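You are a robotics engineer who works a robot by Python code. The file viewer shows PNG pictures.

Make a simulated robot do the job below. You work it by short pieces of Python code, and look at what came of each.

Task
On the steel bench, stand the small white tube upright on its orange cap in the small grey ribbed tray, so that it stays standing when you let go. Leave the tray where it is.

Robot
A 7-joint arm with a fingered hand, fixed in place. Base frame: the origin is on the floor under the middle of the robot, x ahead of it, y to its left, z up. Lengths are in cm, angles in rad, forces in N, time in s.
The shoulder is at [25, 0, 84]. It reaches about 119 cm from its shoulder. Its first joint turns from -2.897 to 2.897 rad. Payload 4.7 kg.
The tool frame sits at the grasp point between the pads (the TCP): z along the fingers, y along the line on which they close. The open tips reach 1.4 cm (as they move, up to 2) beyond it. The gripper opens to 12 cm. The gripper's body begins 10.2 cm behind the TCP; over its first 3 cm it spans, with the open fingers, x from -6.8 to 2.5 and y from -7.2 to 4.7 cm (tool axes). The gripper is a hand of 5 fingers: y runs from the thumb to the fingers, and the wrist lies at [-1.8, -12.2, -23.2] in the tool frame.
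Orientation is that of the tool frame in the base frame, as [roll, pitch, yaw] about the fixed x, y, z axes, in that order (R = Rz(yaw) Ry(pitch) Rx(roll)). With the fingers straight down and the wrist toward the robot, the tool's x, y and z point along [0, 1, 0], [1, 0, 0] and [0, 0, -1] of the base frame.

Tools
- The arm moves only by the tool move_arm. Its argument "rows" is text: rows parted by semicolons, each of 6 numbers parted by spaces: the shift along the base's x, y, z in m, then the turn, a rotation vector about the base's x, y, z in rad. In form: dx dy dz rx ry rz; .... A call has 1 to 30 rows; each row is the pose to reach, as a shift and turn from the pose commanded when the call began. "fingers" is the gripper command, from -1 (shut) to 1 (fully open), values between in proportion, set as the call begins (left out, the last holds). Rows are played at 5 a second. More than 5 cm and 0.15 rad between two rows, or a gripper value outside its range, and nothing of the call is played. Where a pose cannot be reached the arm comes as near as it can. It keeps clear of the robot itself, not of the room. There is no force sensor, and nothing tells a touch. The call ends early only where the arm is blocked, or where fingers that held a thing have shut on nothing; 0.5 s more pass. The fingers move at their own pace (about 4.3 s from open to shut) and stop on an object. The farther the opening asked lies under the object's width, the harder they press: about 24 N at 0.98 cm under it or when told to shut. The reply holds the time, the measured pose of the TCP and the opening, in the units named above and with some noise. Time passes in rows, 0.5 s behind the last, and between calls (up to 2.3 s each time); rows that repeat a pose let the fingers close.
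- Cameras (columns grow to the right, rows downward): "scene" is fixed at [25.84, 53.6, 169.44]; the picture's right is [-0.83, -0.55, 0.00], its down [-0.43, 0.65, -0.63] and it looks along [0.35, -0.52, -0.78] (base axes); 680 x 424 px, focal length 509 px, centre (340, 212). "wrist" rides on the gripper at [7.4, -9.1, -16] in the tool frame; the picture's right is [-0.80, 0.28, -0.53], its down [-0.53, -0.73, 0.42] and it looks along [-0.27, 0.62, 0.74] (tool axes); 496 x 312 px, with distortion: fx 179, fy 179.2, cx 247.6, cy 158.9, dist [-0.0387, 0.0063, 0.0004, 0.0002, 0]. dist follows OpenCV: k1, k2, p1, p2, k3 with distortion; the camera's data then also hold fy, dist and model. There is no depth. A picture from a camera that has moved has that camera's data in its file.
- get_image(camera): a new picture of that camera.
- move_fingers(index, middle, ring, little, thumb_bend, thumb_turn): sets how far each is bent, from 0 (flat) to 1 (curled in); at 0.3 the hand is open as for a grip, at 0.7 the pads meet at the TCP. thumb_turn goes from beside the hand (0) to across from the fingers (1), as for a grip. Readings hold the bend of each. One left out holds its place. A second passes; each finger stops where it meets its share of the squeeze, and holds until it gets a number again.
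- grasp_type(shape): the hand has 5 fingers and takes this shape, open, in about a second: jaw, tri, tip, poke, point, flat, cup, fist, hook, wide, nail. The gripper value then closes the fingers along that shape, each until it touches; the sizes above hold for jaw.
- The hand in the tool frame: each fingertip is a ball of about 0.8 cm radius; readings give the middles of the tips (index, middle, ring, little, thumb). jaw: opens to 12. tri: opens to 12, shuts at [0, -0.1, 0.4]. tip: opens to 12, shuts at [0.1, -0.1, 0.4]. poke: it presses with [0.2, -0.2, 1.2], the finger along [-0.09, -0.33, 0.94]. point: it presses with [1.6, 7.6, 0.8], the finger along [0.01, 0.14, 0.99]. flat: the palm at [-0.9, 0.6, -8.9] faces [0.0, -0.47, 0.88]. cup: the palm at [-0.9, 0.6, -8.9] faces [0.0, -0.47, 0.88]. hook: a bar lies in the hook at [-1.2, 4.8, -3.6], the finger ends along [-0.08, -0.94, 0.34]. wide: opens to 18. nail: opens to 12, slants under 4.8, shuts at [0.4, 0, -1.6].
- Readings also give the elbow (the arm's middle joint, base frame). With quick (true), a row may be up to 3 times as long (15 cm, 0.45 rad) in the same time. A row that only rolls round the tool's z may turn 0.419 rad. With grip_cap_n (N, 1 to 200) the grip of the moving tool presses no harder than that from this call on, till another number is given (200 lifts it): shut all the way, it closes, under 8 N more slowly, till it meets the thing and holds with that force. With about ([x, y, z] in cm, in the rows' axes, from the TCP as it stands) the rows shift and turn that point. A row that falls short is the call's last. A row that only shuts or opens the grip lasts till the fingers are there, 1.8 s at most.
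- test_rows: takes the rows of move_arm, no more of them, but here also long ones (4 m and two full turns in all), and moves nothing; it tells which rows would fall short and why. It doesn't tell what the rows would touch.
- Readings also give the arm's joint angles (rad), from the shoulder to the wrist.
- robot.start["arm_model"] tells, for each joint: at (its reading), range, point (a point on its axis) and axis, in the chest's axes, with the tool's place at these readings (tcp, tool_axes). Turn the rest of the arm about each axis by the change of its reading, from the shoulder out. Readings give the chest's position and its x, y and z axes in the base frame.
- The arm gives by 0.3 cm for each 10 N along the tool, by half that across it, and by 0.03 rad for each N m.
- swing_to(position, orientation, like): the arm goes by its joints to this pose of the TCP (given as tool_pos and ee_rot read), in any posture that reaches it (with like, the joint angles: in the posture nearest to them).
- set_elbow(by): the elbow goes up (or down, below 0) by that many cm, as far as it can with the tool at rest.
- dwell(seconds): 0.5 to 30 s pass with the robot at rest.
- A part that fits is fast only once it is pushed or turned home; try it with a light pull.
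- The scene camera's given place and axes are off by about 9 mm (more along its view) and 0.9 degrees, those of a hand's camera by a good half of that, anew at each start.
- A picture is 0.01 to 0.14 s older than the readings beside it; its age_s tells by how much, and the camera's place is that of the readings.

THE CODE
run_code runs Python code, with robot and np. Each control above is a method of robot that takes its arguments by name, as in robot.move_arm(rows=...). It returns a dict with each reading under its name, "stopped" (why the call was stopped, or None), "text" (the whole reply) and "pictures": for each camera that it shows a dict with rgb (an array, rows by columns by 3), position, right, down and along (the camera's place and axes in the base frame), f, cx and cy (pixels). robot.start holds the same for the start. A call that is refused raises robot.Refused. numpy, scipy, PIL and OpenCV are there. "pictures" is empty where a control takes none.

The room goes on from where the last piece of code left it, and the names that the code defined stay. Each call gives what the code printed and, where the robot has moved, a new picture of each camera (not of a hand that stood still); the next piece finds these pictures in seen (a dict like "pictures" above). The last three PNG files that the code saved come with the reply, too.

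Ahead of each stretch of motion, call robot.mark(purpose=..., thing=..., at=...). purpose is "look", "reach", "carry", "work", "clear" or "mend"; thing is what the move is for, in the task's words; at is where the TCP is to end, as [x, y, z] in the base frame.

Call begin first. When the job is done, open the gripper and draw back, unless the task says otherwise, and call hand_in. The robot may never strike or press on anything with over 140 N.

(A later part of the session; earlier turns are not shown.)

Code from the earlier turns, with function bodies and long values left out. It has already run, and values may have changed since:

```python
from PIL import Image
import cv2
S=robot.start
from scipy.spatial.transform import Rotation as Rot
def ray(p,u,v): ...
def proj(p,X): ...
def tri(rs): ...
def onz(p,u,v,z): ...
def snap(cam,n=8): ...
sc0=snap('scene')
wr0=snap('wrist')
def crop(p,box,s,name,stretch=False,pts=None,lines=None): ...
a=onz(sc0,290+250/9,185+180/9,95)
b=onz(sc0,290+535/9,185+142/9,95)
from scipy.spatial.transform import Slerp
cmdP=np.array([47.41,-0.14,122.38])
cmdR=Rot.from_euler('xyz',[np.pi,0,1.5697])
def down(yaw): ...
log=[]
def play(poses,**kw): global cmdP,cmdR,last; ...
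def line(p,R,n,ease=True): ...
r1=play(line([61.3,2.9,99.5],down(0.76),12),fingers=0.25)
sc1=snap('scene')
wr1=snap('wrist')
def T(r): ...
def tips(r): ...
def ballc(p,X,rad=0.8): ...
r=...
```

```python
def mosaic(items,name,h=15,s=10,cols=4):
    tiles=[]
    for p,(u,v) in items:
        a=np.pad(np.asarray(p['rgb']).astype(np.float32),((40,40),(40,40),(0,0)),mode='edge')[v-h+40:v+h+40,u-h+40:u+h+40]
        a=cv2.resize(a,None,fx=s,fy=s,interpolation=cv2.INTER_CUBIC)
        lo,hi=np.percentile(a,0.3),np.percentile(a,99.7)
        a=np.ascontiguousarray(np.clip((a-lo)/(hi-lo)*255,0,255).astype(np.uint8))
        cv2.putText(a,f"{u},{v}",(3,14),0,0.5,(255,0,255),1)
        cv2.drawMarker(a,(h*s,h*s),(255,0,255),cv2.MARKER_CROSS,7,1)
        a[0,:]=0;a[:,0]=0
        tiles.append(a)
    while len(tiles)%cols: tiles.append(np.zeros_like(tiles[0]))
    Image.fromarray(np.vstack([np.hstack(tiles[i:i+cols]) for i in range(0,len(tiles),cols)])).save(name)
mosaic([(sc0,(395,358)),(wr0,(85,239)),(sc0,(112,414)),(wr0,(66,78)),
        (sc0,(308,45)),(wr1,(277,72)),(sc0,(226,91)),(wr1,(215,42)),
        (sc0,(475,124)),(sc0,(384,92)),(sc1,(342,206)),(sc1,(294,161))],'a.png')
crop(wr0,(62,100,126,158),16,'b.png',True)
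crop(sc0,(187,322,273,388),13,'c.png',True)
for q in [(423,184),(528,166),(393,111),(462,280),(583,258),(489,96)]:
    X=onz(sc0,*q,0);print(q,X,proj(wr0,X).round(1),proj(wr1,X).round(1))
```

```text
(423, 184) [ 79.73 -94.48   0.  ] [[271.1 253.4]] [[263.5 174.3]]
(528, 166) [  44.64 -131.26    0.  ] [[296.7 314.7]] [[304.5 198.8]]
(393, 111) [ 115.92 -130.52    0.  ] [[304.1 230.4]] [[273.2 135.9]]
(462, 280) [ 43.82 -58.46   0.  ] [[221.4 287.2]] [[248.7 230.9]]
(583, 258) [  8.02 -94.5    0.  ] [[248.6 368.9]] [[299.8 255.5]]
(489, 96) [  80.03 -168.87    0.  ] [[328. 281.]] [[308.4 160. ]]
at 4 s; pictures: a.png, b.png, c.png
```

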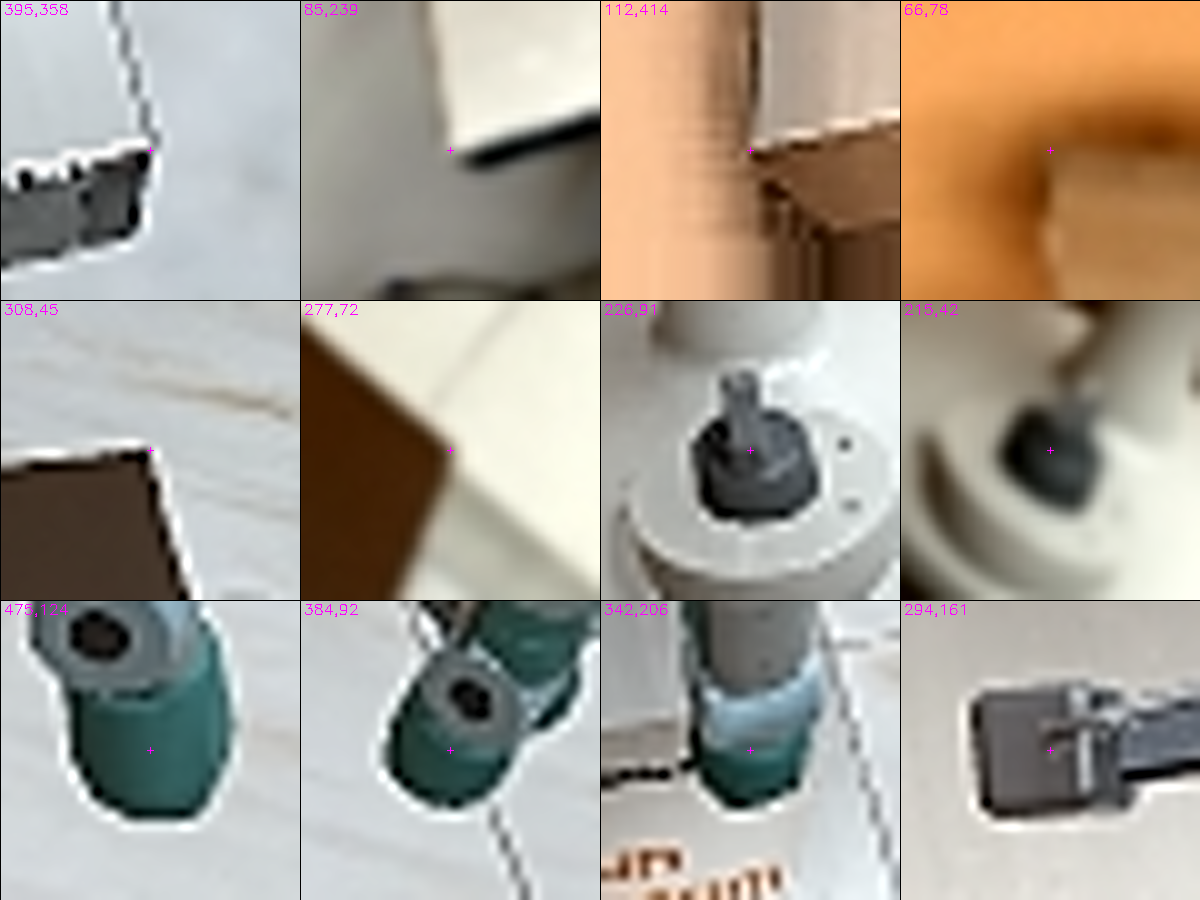

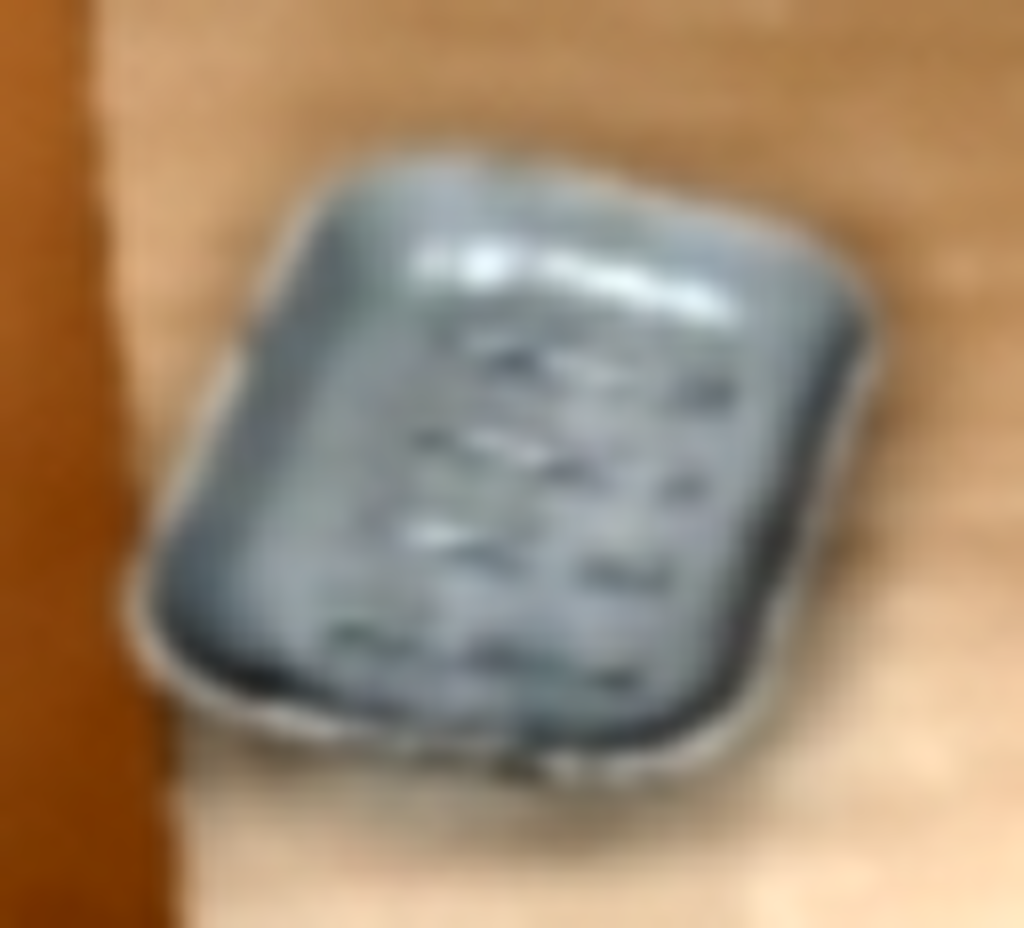

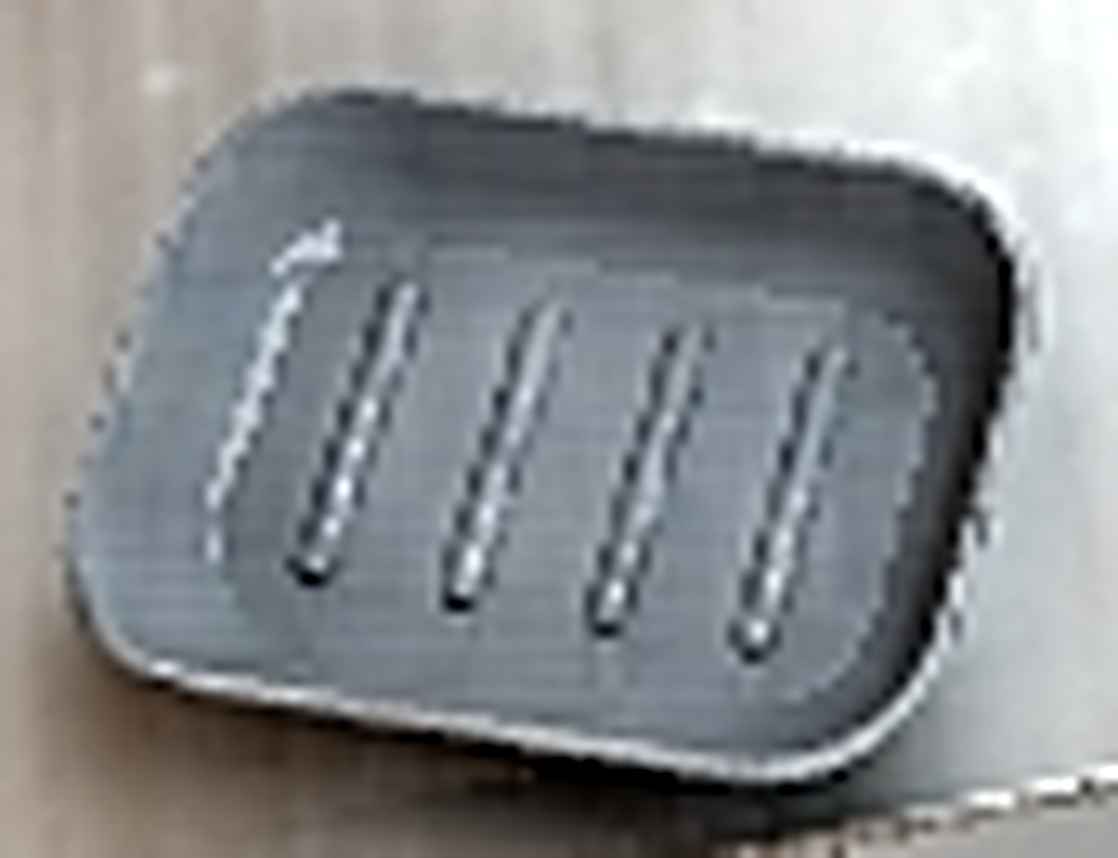

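```python
from scipy.optimize import least_squares
def corr(p,x):
    B=np.array([p['right'],p['down'],p['along']]).T
    U,_,Vt=np.linalg.svd(B);B=U@Vt
    q={k:v for k,v in p.items()}
    q['position']=p['position']+B@x[:3]
    B2=B@Rot.from_rotvec(x[3:6]).as_matrix()
    q['right'],q['down'],q['along']=B2.T
    return q
def proj(p,X):
    X=np.atleast_2d(X).astype(float)-p['position']
    z=X@p['along'];x=X@p['right']/z;y=X@p['down']/z
    if 'dist' in p:
        k1,k2,p1,p2,k3=p['dist'];r=x*x+y*y;g=1+k1*r+k2*r*r
        x,y=x*g+2*p1*x*y+p2*(r+2*x*x),y*g+p1*(r+2*y*y)+2*p2*x*y
    return np.c_[x*p['f']+p['cx'],y*p.get('fy',p['f'])+p['cy']]
def cp(o,s,L): return np.array(o)+np.array(L,float)/s
def dcurve(C,Q):
    A=C[:-1];D=C[1:]-A;out=[]
    for q in Q:
        t=np.clip(((q-A)*D).sum(1)/((D*D).sum(1)+1e-12),0,1);E=q-A-t[:,None]*D;d=np.hypot(*E.T);i=d.argmin()
        out.append(d[i]*np.sign(D[i,0]*E[i,1]-D[i,1]*E[i,0]))
    return np.array(out)
def e2(a): return np.array([np.cos(a),np.sin(a),0.])
TT=np.linspace(0,2*np.pi,73)
def circ(c,R): return np.array(c)+R*np.c_[np.cos(TT),np.sin(TT),0*TT]
def rrect(c,yaw,a,b,rc):
    pts=[]
    for k,(sx,sy) in enumerate([(1,1),(-1,1),(-1,-1),(1,-1)]):
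        t=np.linspace(0,np.pi/2,12)+k*np.pi/2
        pts.append(np.c_[sx*(a-rc)+rc*np.cos(t),sy*(b-rc)+rc*np.sin(t)])
    P=np.vstack(pts+[pts[0][:1]])
    return np.array(c)+P[:,:1]*e2(yaw)+P[:,1:]*e2(yaw+np.pi/2)
init=dict(s=np.zeros(6),w=np.zeros(6),zb=[80.5],bench=[38.5,17,0.785,50,100],tube=[61,3,0.76,14.5,3,1.85],tray=[62.9,33.3,0.41,6.3,4.5,2,2.5],rib=[0.7,2.07,2.1],knob=[115,-20,86])
def pack(d): return np.concatenate([np.array(v,float) for v in d.values()])
def unpack(x,d):
    o={};i=0
    for k,v in d.items(): o[k]=x[i:i+len(v)];i+=len(v)
    return o
def ribs(m):
    t=m['tray'];h,sp,l=m['rib'];c=np.array([t[0],t[1],m['zb'][0]+h])
    return [np.array([c+k*sp*e2(t[2])+s*l*e2(t[2]+np.pi/2) for s in (-1,1)]) for k in (1.5,0.5,-0.5,-1.5)]
def rim(m):
    t=m['tray'];return rrect([t[0],t[1],m['zb'][0]+t[6]],*t[2:6])
def benchc(m):
    b=m['bench'];c0=np.array([b[0],b[1],m['zb'][0]]);return c0,c0+b[3]*e2(b[2]),c0+b[4]*e2(b[2]-np.pi/2)
def tubeg(m):
    t=m['tube'];c=np.array([t[0],t[1],m['zb'][0]])
    return np.array([c+[0,0,t[3]]+s*t[4]*e2(t[2]) for s in (1,-1)]),circ(c,t[5])
def res0(m):
    s=corr(sc0,m['s']);w0=corr(wr0,m['w']);w1=corr(wr1,m['w']);o={}
    o['ps']=m['s']/[.5,.5,.9,.01,.01,.01];o['pw']=m['w']/[.3,.3,.45,.006,.006,.006]
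    c0,c1,c2=benchc(m)
    o['bs']=(proj(s,[c0,c1,c2])-[(395.4,357.3),(112.3,414),(308.2,44.8)])/0.6
    o['b0']=(proj(w0,[c0,c1])-[(85.3,239.5),(65.3,78)])/[[0.6],[1.0]]
    o['b1']=(proj(w1,c2)-(277.5,71.7))/0.5
    o['k']=np.r_[proj(s,m['knob'])-(226.6,92.3),proj(w1,m['knob'])-(215.2,42.6)]/0.7
    cr,ba=tubeg(m)
    o['cs']=(proj(s,cr)-cp((305,192),14,[(170,185),(612,120)]))/0.6
    o['c0']=(proj(w0,cr)-cp((170,158),20,[(505,155),(668,480)]))/0.7
    o['c1']=(proj(w1,cr)-cp((175,135),9,[(252,502),(615,690)]))/0.6
    o['as']=dcurve(proj(s,ba),cp((305,192),14,[(405,850),(350,838),(460,838),(305,805),(510,803)]))/0.6
    o['a0']=dcurve(proj(w0,ba),cp((170,158),20,[(195,610),(225,680),(310,725)]))/0.6
    o['a1']=dcurve(proj(w1,ba),cp((175,135),9,[(72,775),(85,820),(115,850)]))/0.7
    o['rs']=dcurve(proj(s,rim(m)),cp((187,322),13,[(360,88),(600,118),(880,158),(980,200),(1025,300),(990,480),(945,630),(880,735),(780,782),(500,735),(200,688),(110,655),(62,560),(110,380),(180,200),(260,120)]))/0.7
    o['r0']=dcurve(proj(w0,rim(m)),cp((62,100),16,[(450,145),(620,178),(780,218),(860,280),(882,340),(830,520),(775,690),(720,755),(620,775),(430,750),(260,720),(170,685),(128,610),(220,390),(310,210),(360,165)]))/0.7
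    o['ribs']=(proj(s,np.vstack(ribs(m)))-cp((187,322),13,[(408,290),(314,562),(553,305),(461,587),(694,328),(607,612),(836,352),(755,637)]))/0.7
    o['prib']=np.array([(m['rib'][0]-0.6)/0.3])
    t0=tips(S);t1=tips(r1)
    o['fs']=(proj(s,[t0[4],t0[0],t1[4]])-[(475,123),(384,91.5),(342,206.3)])/1.2
    o['f0']=(proj(w0,t0[[0,1,2,4]])-cp((205,125),7,[(372,168),(452,222),(547,262),(152,985)]))/1.5
    o['f1']=(proj(w1,t1[[0,1,4]])-cp((175,135),9,[(690,228),(812,300),(530,935)]))/1.5
    return o
def fit(resf,init,show=True):
    f=lambda x:np.concatenate([np.ravel(v) for v in resf(unpack(x,init)).values()])
    so=least_squares(f,pack(init),loss='soft_l1',f_scale=1.5,x_scale='jac')
    m=unpack(so.x,init);sd=unpack(np.sqrt(np.diag(np.linalg.pinv(so.jac.T@so.jac))),init)
    for k in m: print(k,m[k].round(3),'+-',sd[k].round(3))
    if show:
        for k,v in resf(m).items(): print(k,np.ravel(v).round(1))
    return m
np.set_printoptions(suppress=True,linewidth=200)
m=fit(res0,init)
```

```text
s [-0.369 -0.209  1.159 -0.011 -0.004  0.007] +- [0.345 0.3   0.482 0.003 0.004 0.004]
w [-0.214  0.137  0.309  0.002 -0.001  0.002] +- [0.088 0.112 0.189 0.004 0.003 0.004]
zb [79.708] +- [0.397]
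bench [39.045 17.327  0.783 49.785 99.74 ] +- [0.168 0.199 0.004 0.357 0.806]
tube [62.005  3.033  0.794 14.268  3.05   1.776] +- [0.082 0.153 0.017 0.341 0.056 0.139]
tray [63.652 33.912  0.421  6.149  4.414  2.362  2.332] +- [0.221 0.198 0.011 0.074 0.058 0.217 0.202]
rib [0.846 2.082 2.052] +- [0.21  0.046 0.049]
knob [111.166 -19.697  83.704] +- [1.105 0.849 0.869]
ps [-0.7 -0.4  1.3 -1.1 -0.4  0.7]
pw [-0.7  0.5  0.7  0.3 -0.1  0.3]
bs [ 0.1  0.   0.  -0.5 -0.2  0.3]
b0 [-0.4  0.2 -0.  -0.6]
b1 [ 0.1 -0.4]
k [-0.  0.  0. -0.]
cs [ 0.2  0.8  0.1 -0.4]
c0 [ 1.1 -4.5 -0.5  1.6]
c1 [ 0.5  0.2 -0.3 -0.3]
as [-0.1  0.1 -0.3  0.5 -0.1]
a0 [0.4 0.1 0.6]
a1 [-0.7 -0.4  0.2]
rs [-0.9 -0.5 -0.2 -0.8 -1.1 -0.3 -0.8 -0.2  0.5 -0.3 -0.1  0.3  0.4  0.5 -0.  -1. ]
r0 [ 0.7  0.9  0.9 -0.1 -0.   0.5  0.6  0.7 -0.1  0.1  0.1  0.6  0.5  0.3 -0.1  0.4]
ribs [-0.5 -0.2 -0.3  0.5 -0.8  0.6 -0.4  0.4 -0.6  0.5 -0.3  0.2 -0.4  0.3 -0.4  0.1]
prib [0.8]
fs [-0.6  0.3 -0.  -0.3 -0.8 -0.2]
f0 [ 0.5  0.5  0.2  0.7  0.3  0.7  0.3 -0.4]
f1 [-0.5  0.1 -0.8 -0.1 -0.1 -0.1]
at 4 s; pictures: none, as the robot has not moved
```

```python
def res0b(m):
    o=res0(m);o['c0']=o['c0'][1:];return o
m=fit(res0b,init,False)
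ty=m['tube'][2]
G=np.r_[m['tube'][:2],88.7]+0.15*e2(ty)+[0,0.05,0]
print(G,ty)
robot.mark(purpose="reach",thing="small white tube",at=[float(t) for t in G.round(1)])
r=robot.grasp_type(shape="jaw");print(r['bend'],r['fingertips'])
if r['bend'][2]<0.6:
    r2=play(line(G,down(ty),10),fingers=-0.2)
sc2=snap('scene');wr2=snap('wrist')
crop(wr2,(175,115,335,265),7,'a.png')
crop(sc2,(295,180,375,275),10,'b.png')
```

```text
s [-0.377 -0.219  1.064 -0.011 -0.004  0.007] +- [0.346 0.303 0.48  0.003 0.004 0.004]
w [-0.205  0.128  0.287  0.002 -0.002  0.002] +- [0.089 0.112 0.191 0.004 0.003 0.004]
zb [79.721] +- [0.395]
bench [39.019 17.37   0.783 49.816 99.753] +- [0.169 0.2   0.005 0.355 0.804]
tube [62.002  3.095  0.789 14.351  3.054  1.764] +- [0.083 0.153 0.017 0.339 0.055 0.142]
tray [63.642 33.968  0.421  6.153  4.416  2.358  2.322] +- [0.222 0.198 0.011 0.074 0.058 0.218 0.203]
rib [0.843 2.083 2.053] +- [0.211 0.045 0.049]
knob [111.28  -19.734  83.629] +- [1.114 0.856 0.875]
[62.10780022  3.2517915  88.7       ] 0.7892497294569583
[0.31, 0.3, 0.37, 0.39, 0.33, 0.97] [[0.68, 6.45, 0.4], [-1.18, 6.75, 0.55], [-3.35, 5.85, 0.2], [-5.16, 5.8, -1.76], [0.03, -6.89, 0.34]]
t: 7.1
tool_pos: [62.01, 3.28, 88.88]
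ee_rot: [-3.14, 0.003, 0.789]
finger_gap: 4.8
shape: jaw
bend: [0.55, 0.54, 0.54, 0.54, 0.54, 1.0]
fingertips: [[0.61, 3.27, 0.42], [-1.27, 3.09, 0.44], [-3.3, 3.25, -0.01], [-5.16, 3.58, -1.5], [0.03, -3.28, 0.39]]
joint angles: [-0.374, -0.562, 0.48, 2.157, -0.756, 0.93, 1.578]
elbow: [15.09, -4.01, 129.18]
joints allow a turn about the tool's z of: [1.92, -0.524]
chest position: [25.13, 0.07, 84.03]
chest axes: [[1.0, 0.0, -0.0001], [0.0, 1.0, 0.0], [0.0001, 0.0, 1.0]]
stopped None cmd [62.11  3.25 88.7 ] [3.142 0.    0.789]
at 7 s; pictures: scene, wrist, a.png, b.png
```

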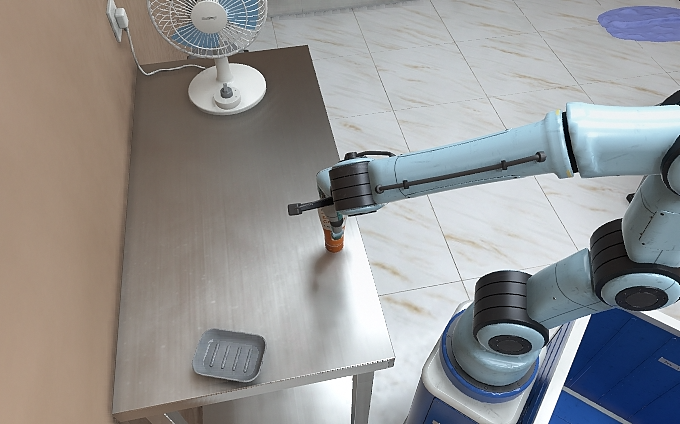

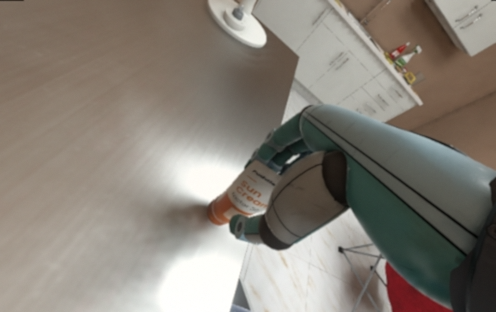

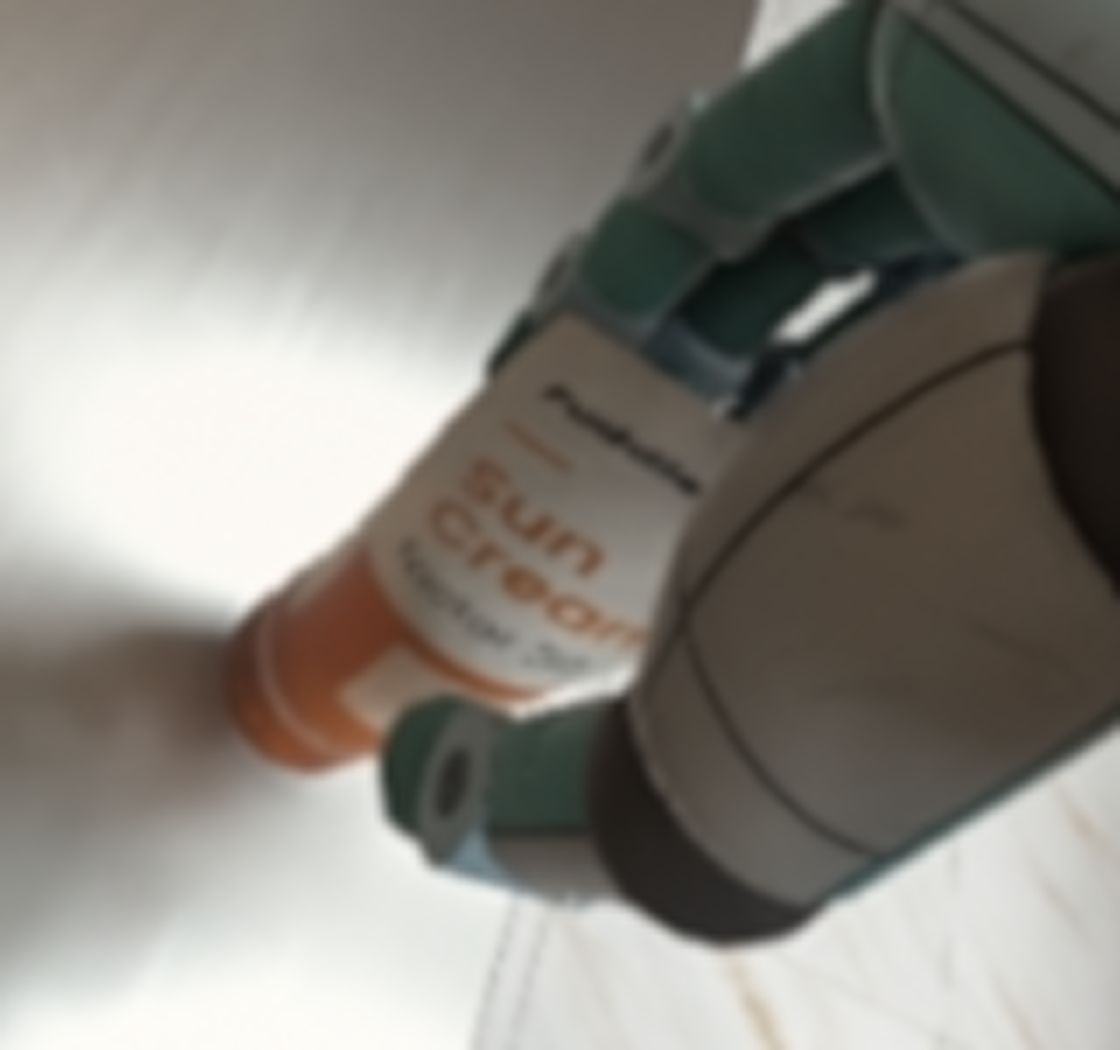

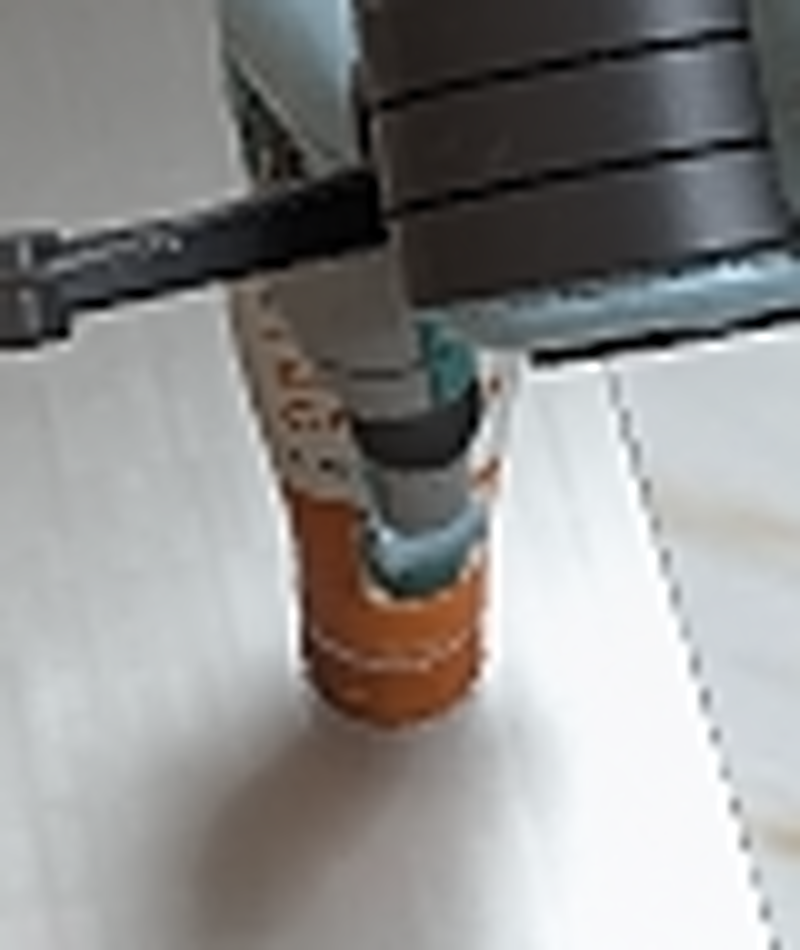

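```python
mosaic([(wr2,(299,57)),(wr2,(238,13)),(wr2,(256,160)),(wr2,(216,213))],'b.png')
def res1(m):
    o=res0b(m);w2=corr(wr2,m['w']);s=corr(sc0,m['s'])
    cr,ba=tubeg(m)
    o['c2']=(proj(w2,cr[0])-cp((175,115),7,[(570,312)]))/0.7
    o['c2l']=dcurve(proj(w2,np.linspace(cr[0],cr[1],10)),cp((175,115),7,[(720,412)]))/0.7
    o['a2']=dcurve(proj(w2,ba),cp((175,115),7,[(232,637),(224,680),(238,725),(268,758),(300,773)]))/0.7
    o['b2']=(proj(w2,benchc(m)[2])-(299,57))/1.0
    o['k2']=(proj(w2,m['knob'])-(238,13.3))/1.0
    return o
m=fit(res1,m)
w2=corr(wr2,m['w']);cr,ba=tubeg(m)
crop(wr2,(175,115,335,265),7,'a.png',lines=[proj(w2,cr),proj(w2,ba)]+[ballc(w2,X) for X in tips(r2)])
P,R=T(r2)
print(R.inv().apply(cr-P),R.inv().apply(ba[:-1].mean(0)-P))
print(R.inv().apply(wr2['position']-P),R.inv().apply(r2['pictures']['wrist']['position']-P) if r2['pictures'] else None)
```

```text
s [-0.362 -0.248  1.186 -0.011 -0.004  0.007] +- [0.333 0.293 0.428 0.003 0.003 0.004]
w [-0.219  0.106  0.214  0.001 -0.001  0.002] +- [0.084 0.097 0.187 0.003 0.002 0.004]
zb [79.856] +- [0.324]
bench [39.007 17.377  0.783 49.693 99.446] +- [0.142 0.188 0.004 0.302 0.736]
tube [61.983  3.06   0.792 14.132  3.075  1.821] +- [0.075 0.132 0.016 0.289 0.045 0.113]
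tray [63.569 33.938  0.421  6.138  4.407  2.354  2.323] +- [0.212 0.175 0.011 0.071 0.056 0.217 0.197]
rib [0.839 2.078 2.048] +- [0.206 0.045 0.049]
knob [110.796 -19.378  84.016] +- [0.737 0.577 0.53 ]
ps [-0.7 -0.5  1.3 -1.1 -0.4  0.7]
pw [-0.7  0.4  0.5  0.2 -0.2  0.4]
bs [ 0.2  0.1  0.1 -0.4 -0.2  0.5]
b0 [-0.2  0.1 -0.1 -0.6]
b1 [ 0.1 -0.3]
k [ 0.   0.   0.  -0.1]
cs [-0.1  0.9  0.3 -0.3]
c0 [-0.4  1.7]
c1 [0.5 0.3 0.1 0.2]
as [ 0.1  0.2 -0.2  0.4 -0.1]
a0 [0.6 0.3 0.6]
a1 [-0.5 -0.3  0.2]
rs [-0.9 -0.5 -0.2 -0.8 -1.1 -0.3 -0.9 -0.2  0.5 -0.3 -0.1  0.3  0.4  0.5 -0.  -1. ]
r0 [ 0.7  0.9  0.9 -0.1 -0.   0.5  0.6  0.7 -0.   0.1  0.1  0.6  0.5  0.4 -0.1  0.4]
ribs [-0.5 -0.2 -0.3  0.5 -0.8  0.6 -0.4  0.4 -0.6  0.5 -0.3  0.2 -0.4  0.3 -0.4  0.1]
prib [0.8]
fs [-0.6  0.3 -0.  -0.3 -0.8 -0.3]
f0 [ 0.6  0.6  0.2  0.8  0.2  0.8  0.5 -0.7]
f1 [-0.4  0.2 -0.8 -0.1  0.  -0.2]
c2 [ 0.3 -0.1]
c2l [0.1]
a2 [-0.6 -0.6 -0.6  0.1  1.1]
b2 [ 0.7 -0.6]
k2 [-0.   0.1]
[[ 2.88455639  0.11970094 -5.11701408]
 [-3.26450759  0.13553341 -5.09859202]] [-0.14757921  0.15012469  9.02426718]
[  7.33911625  -9.14874573 -15.89753831] None
at 7 s; pictures: b.png, a.png
```

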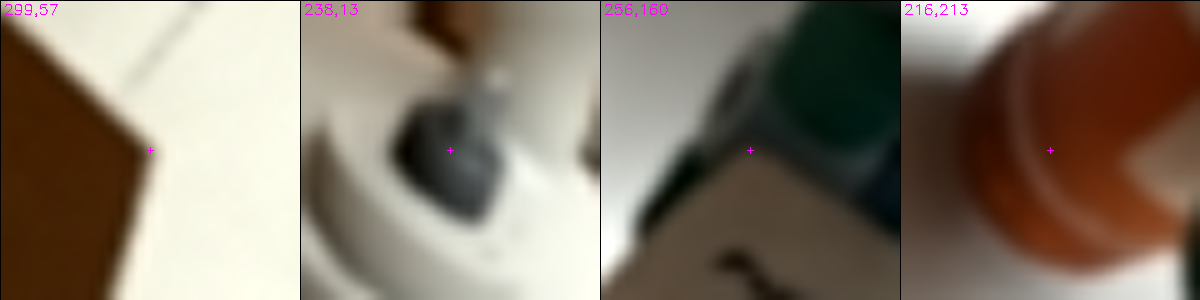

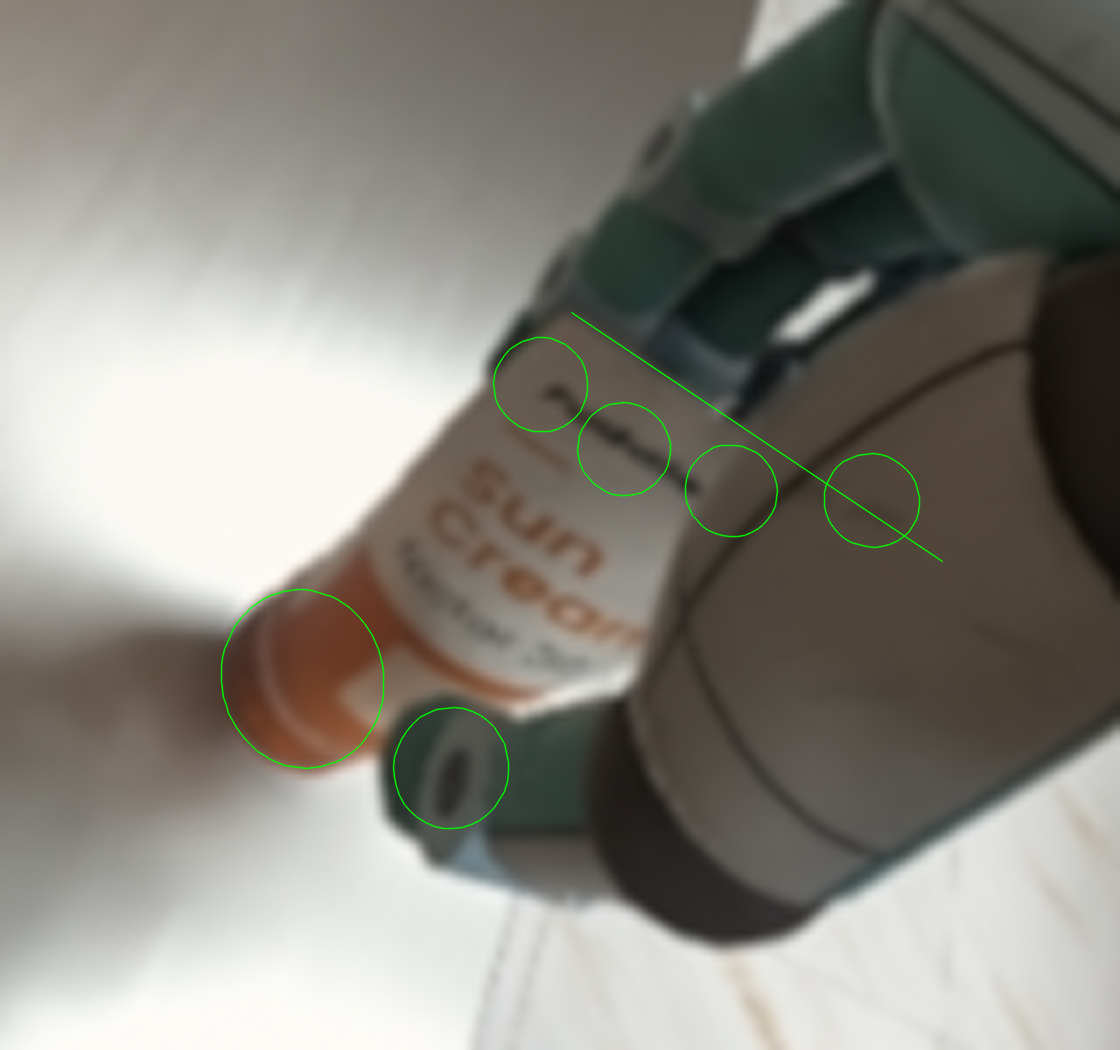

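```python
r3=play([(cmdP,cmdR)],fingers=-1,grip_cap_n=7)
sc3=snap('scene');wr3=snap('wrist')
w3=corr(wr3,m['w']);s_=corr(sc0,m['s'])
crop(wr3,(175,115,335,265),7,'a.png',lines=[proj(w3,cr),proj(w3,ba)])
crop(sc3,(295,180,375,275),10,'b.png',lines=[proj(s_,cr),proj(s_,ba)])
```

```text
t: 9.4
tool_pos: [62.01, 3.3, 88.93]
ee_rot: [-3.14, 0.003, 0.789]
finger_gap: 1.69
shape: jaw
bend: [0.63, 0.63, 0.67, 0.67, 0.65, 1.0]
fingertips: [[0.7, 1.95, 0.56], [-1.23, 1.84, 0.49], [-3.36, 1.29, 0.03], [-5.16, 1.48, -1.45], [0.07, -1.75, 0.33]]
joint angles: [-0.374, -0.562, 0.48, 2.157, -0.754, 0.932, 1.578]
elbow: [15.09, -4.01, 129.18]
joints allow a turn about the tool's z of: [1.92, -0.524]
chest position: [25.12, 0.07, 84.03]
chest axes: [[1.0, 0.0, -0.0001], [0.0, 1.0, 0.0], [0.0001, 0.0, 1.0]]
stopped None cmd [62.11  3.25 88.7 ] [3.142 0.    0.789]
at 9 s; pictures: scene, wrist, a.png, b.png
```

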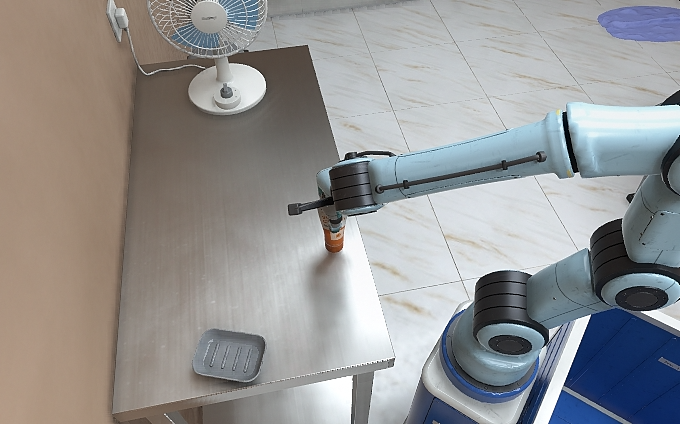

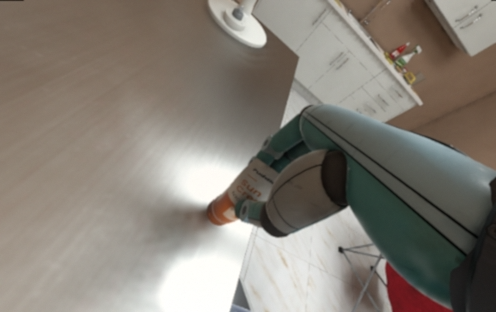

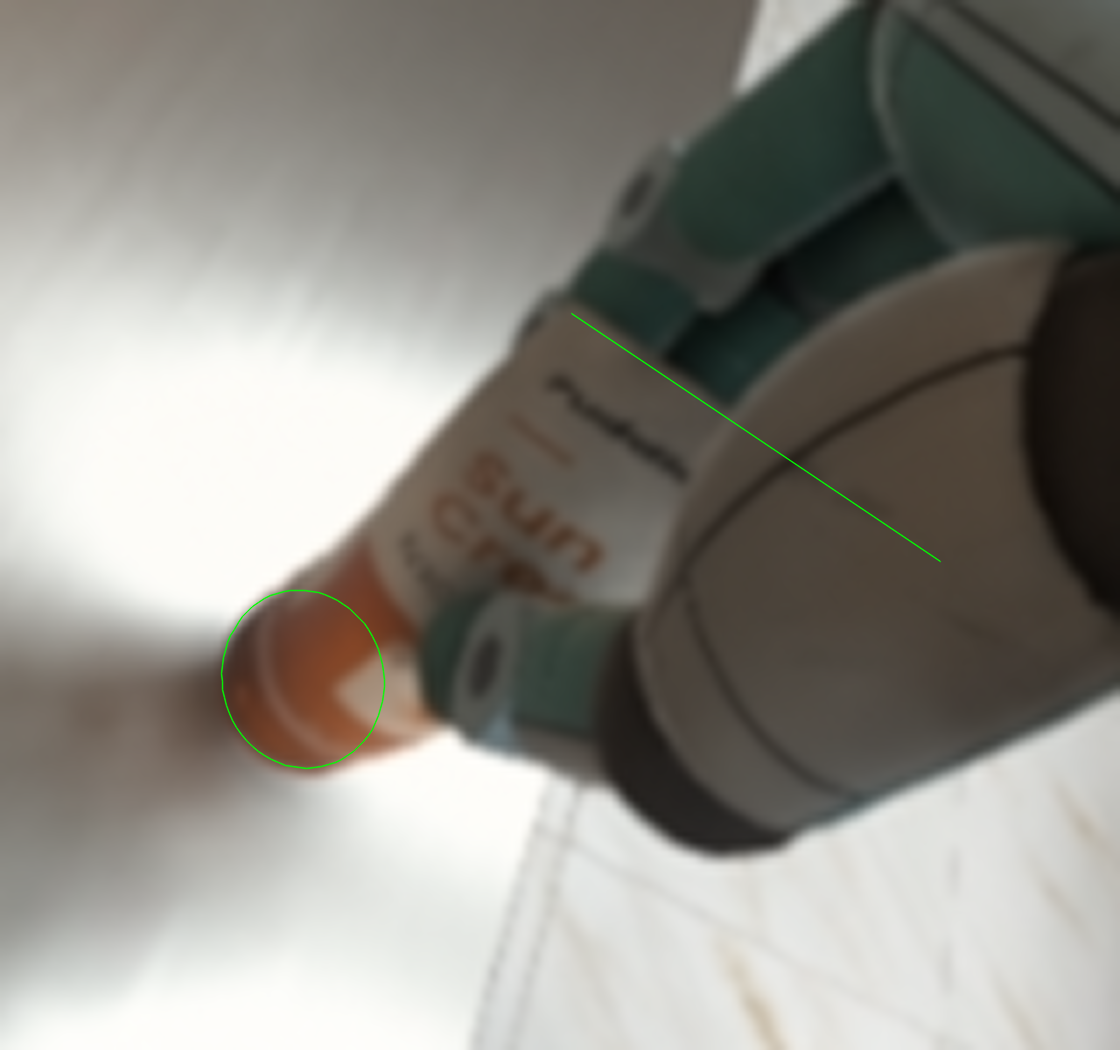

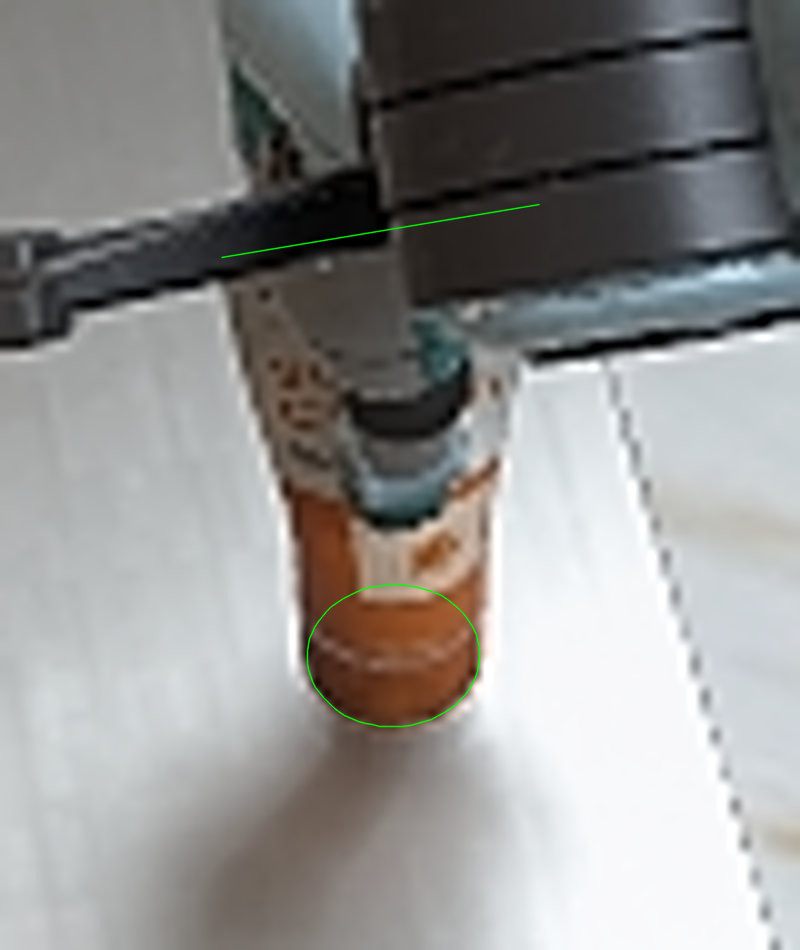

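```python
Pg,Rg=cmdP.copy(),cmdR
base_t=Rg.inv().apply(np.r_[m['tube'][:2],m['zb'][0]]-Pg);print(base_t)
R1=down(1.10)
tgt=np.r_[m['tray'][:2],m['zb'][0]+m['rib'][0]]-R1.apply(base_t);print(tgt)
H=tgt+[0,0,2.2]
def bez(Ps,R,n):
    from math import comb
    sl=Slerp([0,1],Rot.concatenate([cmdR,R]));out=[];k=len(Ps)-1
    for i in range(1,n+1):
        s=min(1,0.5-0.5*np.cos(np.pi*i/n))
        out.append((sum(comb(k,j)*s**j*(1-s)**(k-j)*np.array(Ps[j]) for j in range(k+1)),sl(min(1,3*s*s-2*s**3))))
    return out
path=bez([cmdP,cmdP+[0,0,9],H+[0,0,6],H],R1,21)
print(np.diff([cmdP]+[p for p,_ in path],axis=0).round(1))
rows="; ".join(" ".join("%.5f"%t for t in np.r_[(np.array(p)-cmdP)/100,(R*cmdR.inv()).as_rotvec()]) for p,R in path+[(tgt,R1),(tgt+[0,0,12],R1)])
t=robot.test_rows(rows=rows)['text'];print(t)
if 'every row is in reach' in t:
    robot.mark(purpose="carry",thing="small white tube",at=[float(t) for t in tgt.round(1)])
    r4=play(path)
    sc4=snap('scene');wr4=snap('wrist')
    w4=corr(wr4,m['w'])
    crop(wr4,(160,125,320,275),7,'a.png',lines=[proj(w3,cr),proj(w3,ba),proj(w4,rim(m))]+[proj(w4,L) for L in ribs(m)])
    crop(wr4,(155,165,265,265),11,'c.png',True)
    crop(sc4,(175,300,285,400),9,'b.png')
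```

```text
[-0.22355111  0.04641787  8.84401148]
[63.6295086  34.15870551 89.53857437]
[[ 0.   0.   0.1]
 [ 0.   0.   0.4]
 [ 0.   0.2  0.7]
 [ 0.   0.4  0.9]
 [ 0.   0.8  1. ]
 [ 0.1  1.4  1. ]
 [ 0.1  2.   1. ]
 [ 0.1  2.5  0.8]
 [ 0.1  3.   0.7]
 [ 0.2  3.3  0.4]
 [ 0.2  3.5  0.2]
 [ 0.2  3.3 -0.1]
 [ 0.1  3.  -0.3]
 [ 0.1  2.5 -0.5]
 [ 0.1  2.  -0.6]
 [ 0.1  1.4 -0.7]
 [ 0.   0.8 -0.6]
 [ 0.   0.4 -0.6]
 [ 0.   0.2 -0.5]
 [ 0.   0.  -0.3]
 [ 0.   0.  -0.1]]
every row is in reach
fingertips at the last pose, as now bent (base frame): [[65.6, 33.9, 101.1], [64.6, 32.2, 101.1], [63.3, 30.6, 101.5], [62.6, 28.9, 103.1], [62.1, 34.9, 101.3]]
t: 14.0
tool_pos: [63.47, 34.32, 91.86]
ee_rot: [3.139, 0.0, 1.098]
finger_gap: 1.74
shape: jaw
bend: [0.64, 0.64, 0.67, 0.67, 0.65, 1.0]
fingertips: [[0.68, 1.86, 0.43], [-1.24, 1.71, 0.45], [-3.36, 1.29, 0.03], [-5.16, 1.48, -1.45], [0.07, -1.75, 0.33]]
joint angles: [-0.96, -0.187, 0.457, 1.759, -0.721, 1.131, 1.759]
elbow: [28.38, 4.9, 130.41]
joints allow a turn about the tool's z of: [1.745, -0.873]
chest position: [25.13, 0.08, 84.03]
chest axes: [[1.0, 0.0, -0.0001], [0.0, 1.0, -0.0001], [0.0001, 0.0001, 1.0]]
stopped None cmd [63.63 34.16 91.74] [3.142 0.    1.1  ]
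at 14 s; pictures: scene, wrist, a.png, c.png, b.png
```

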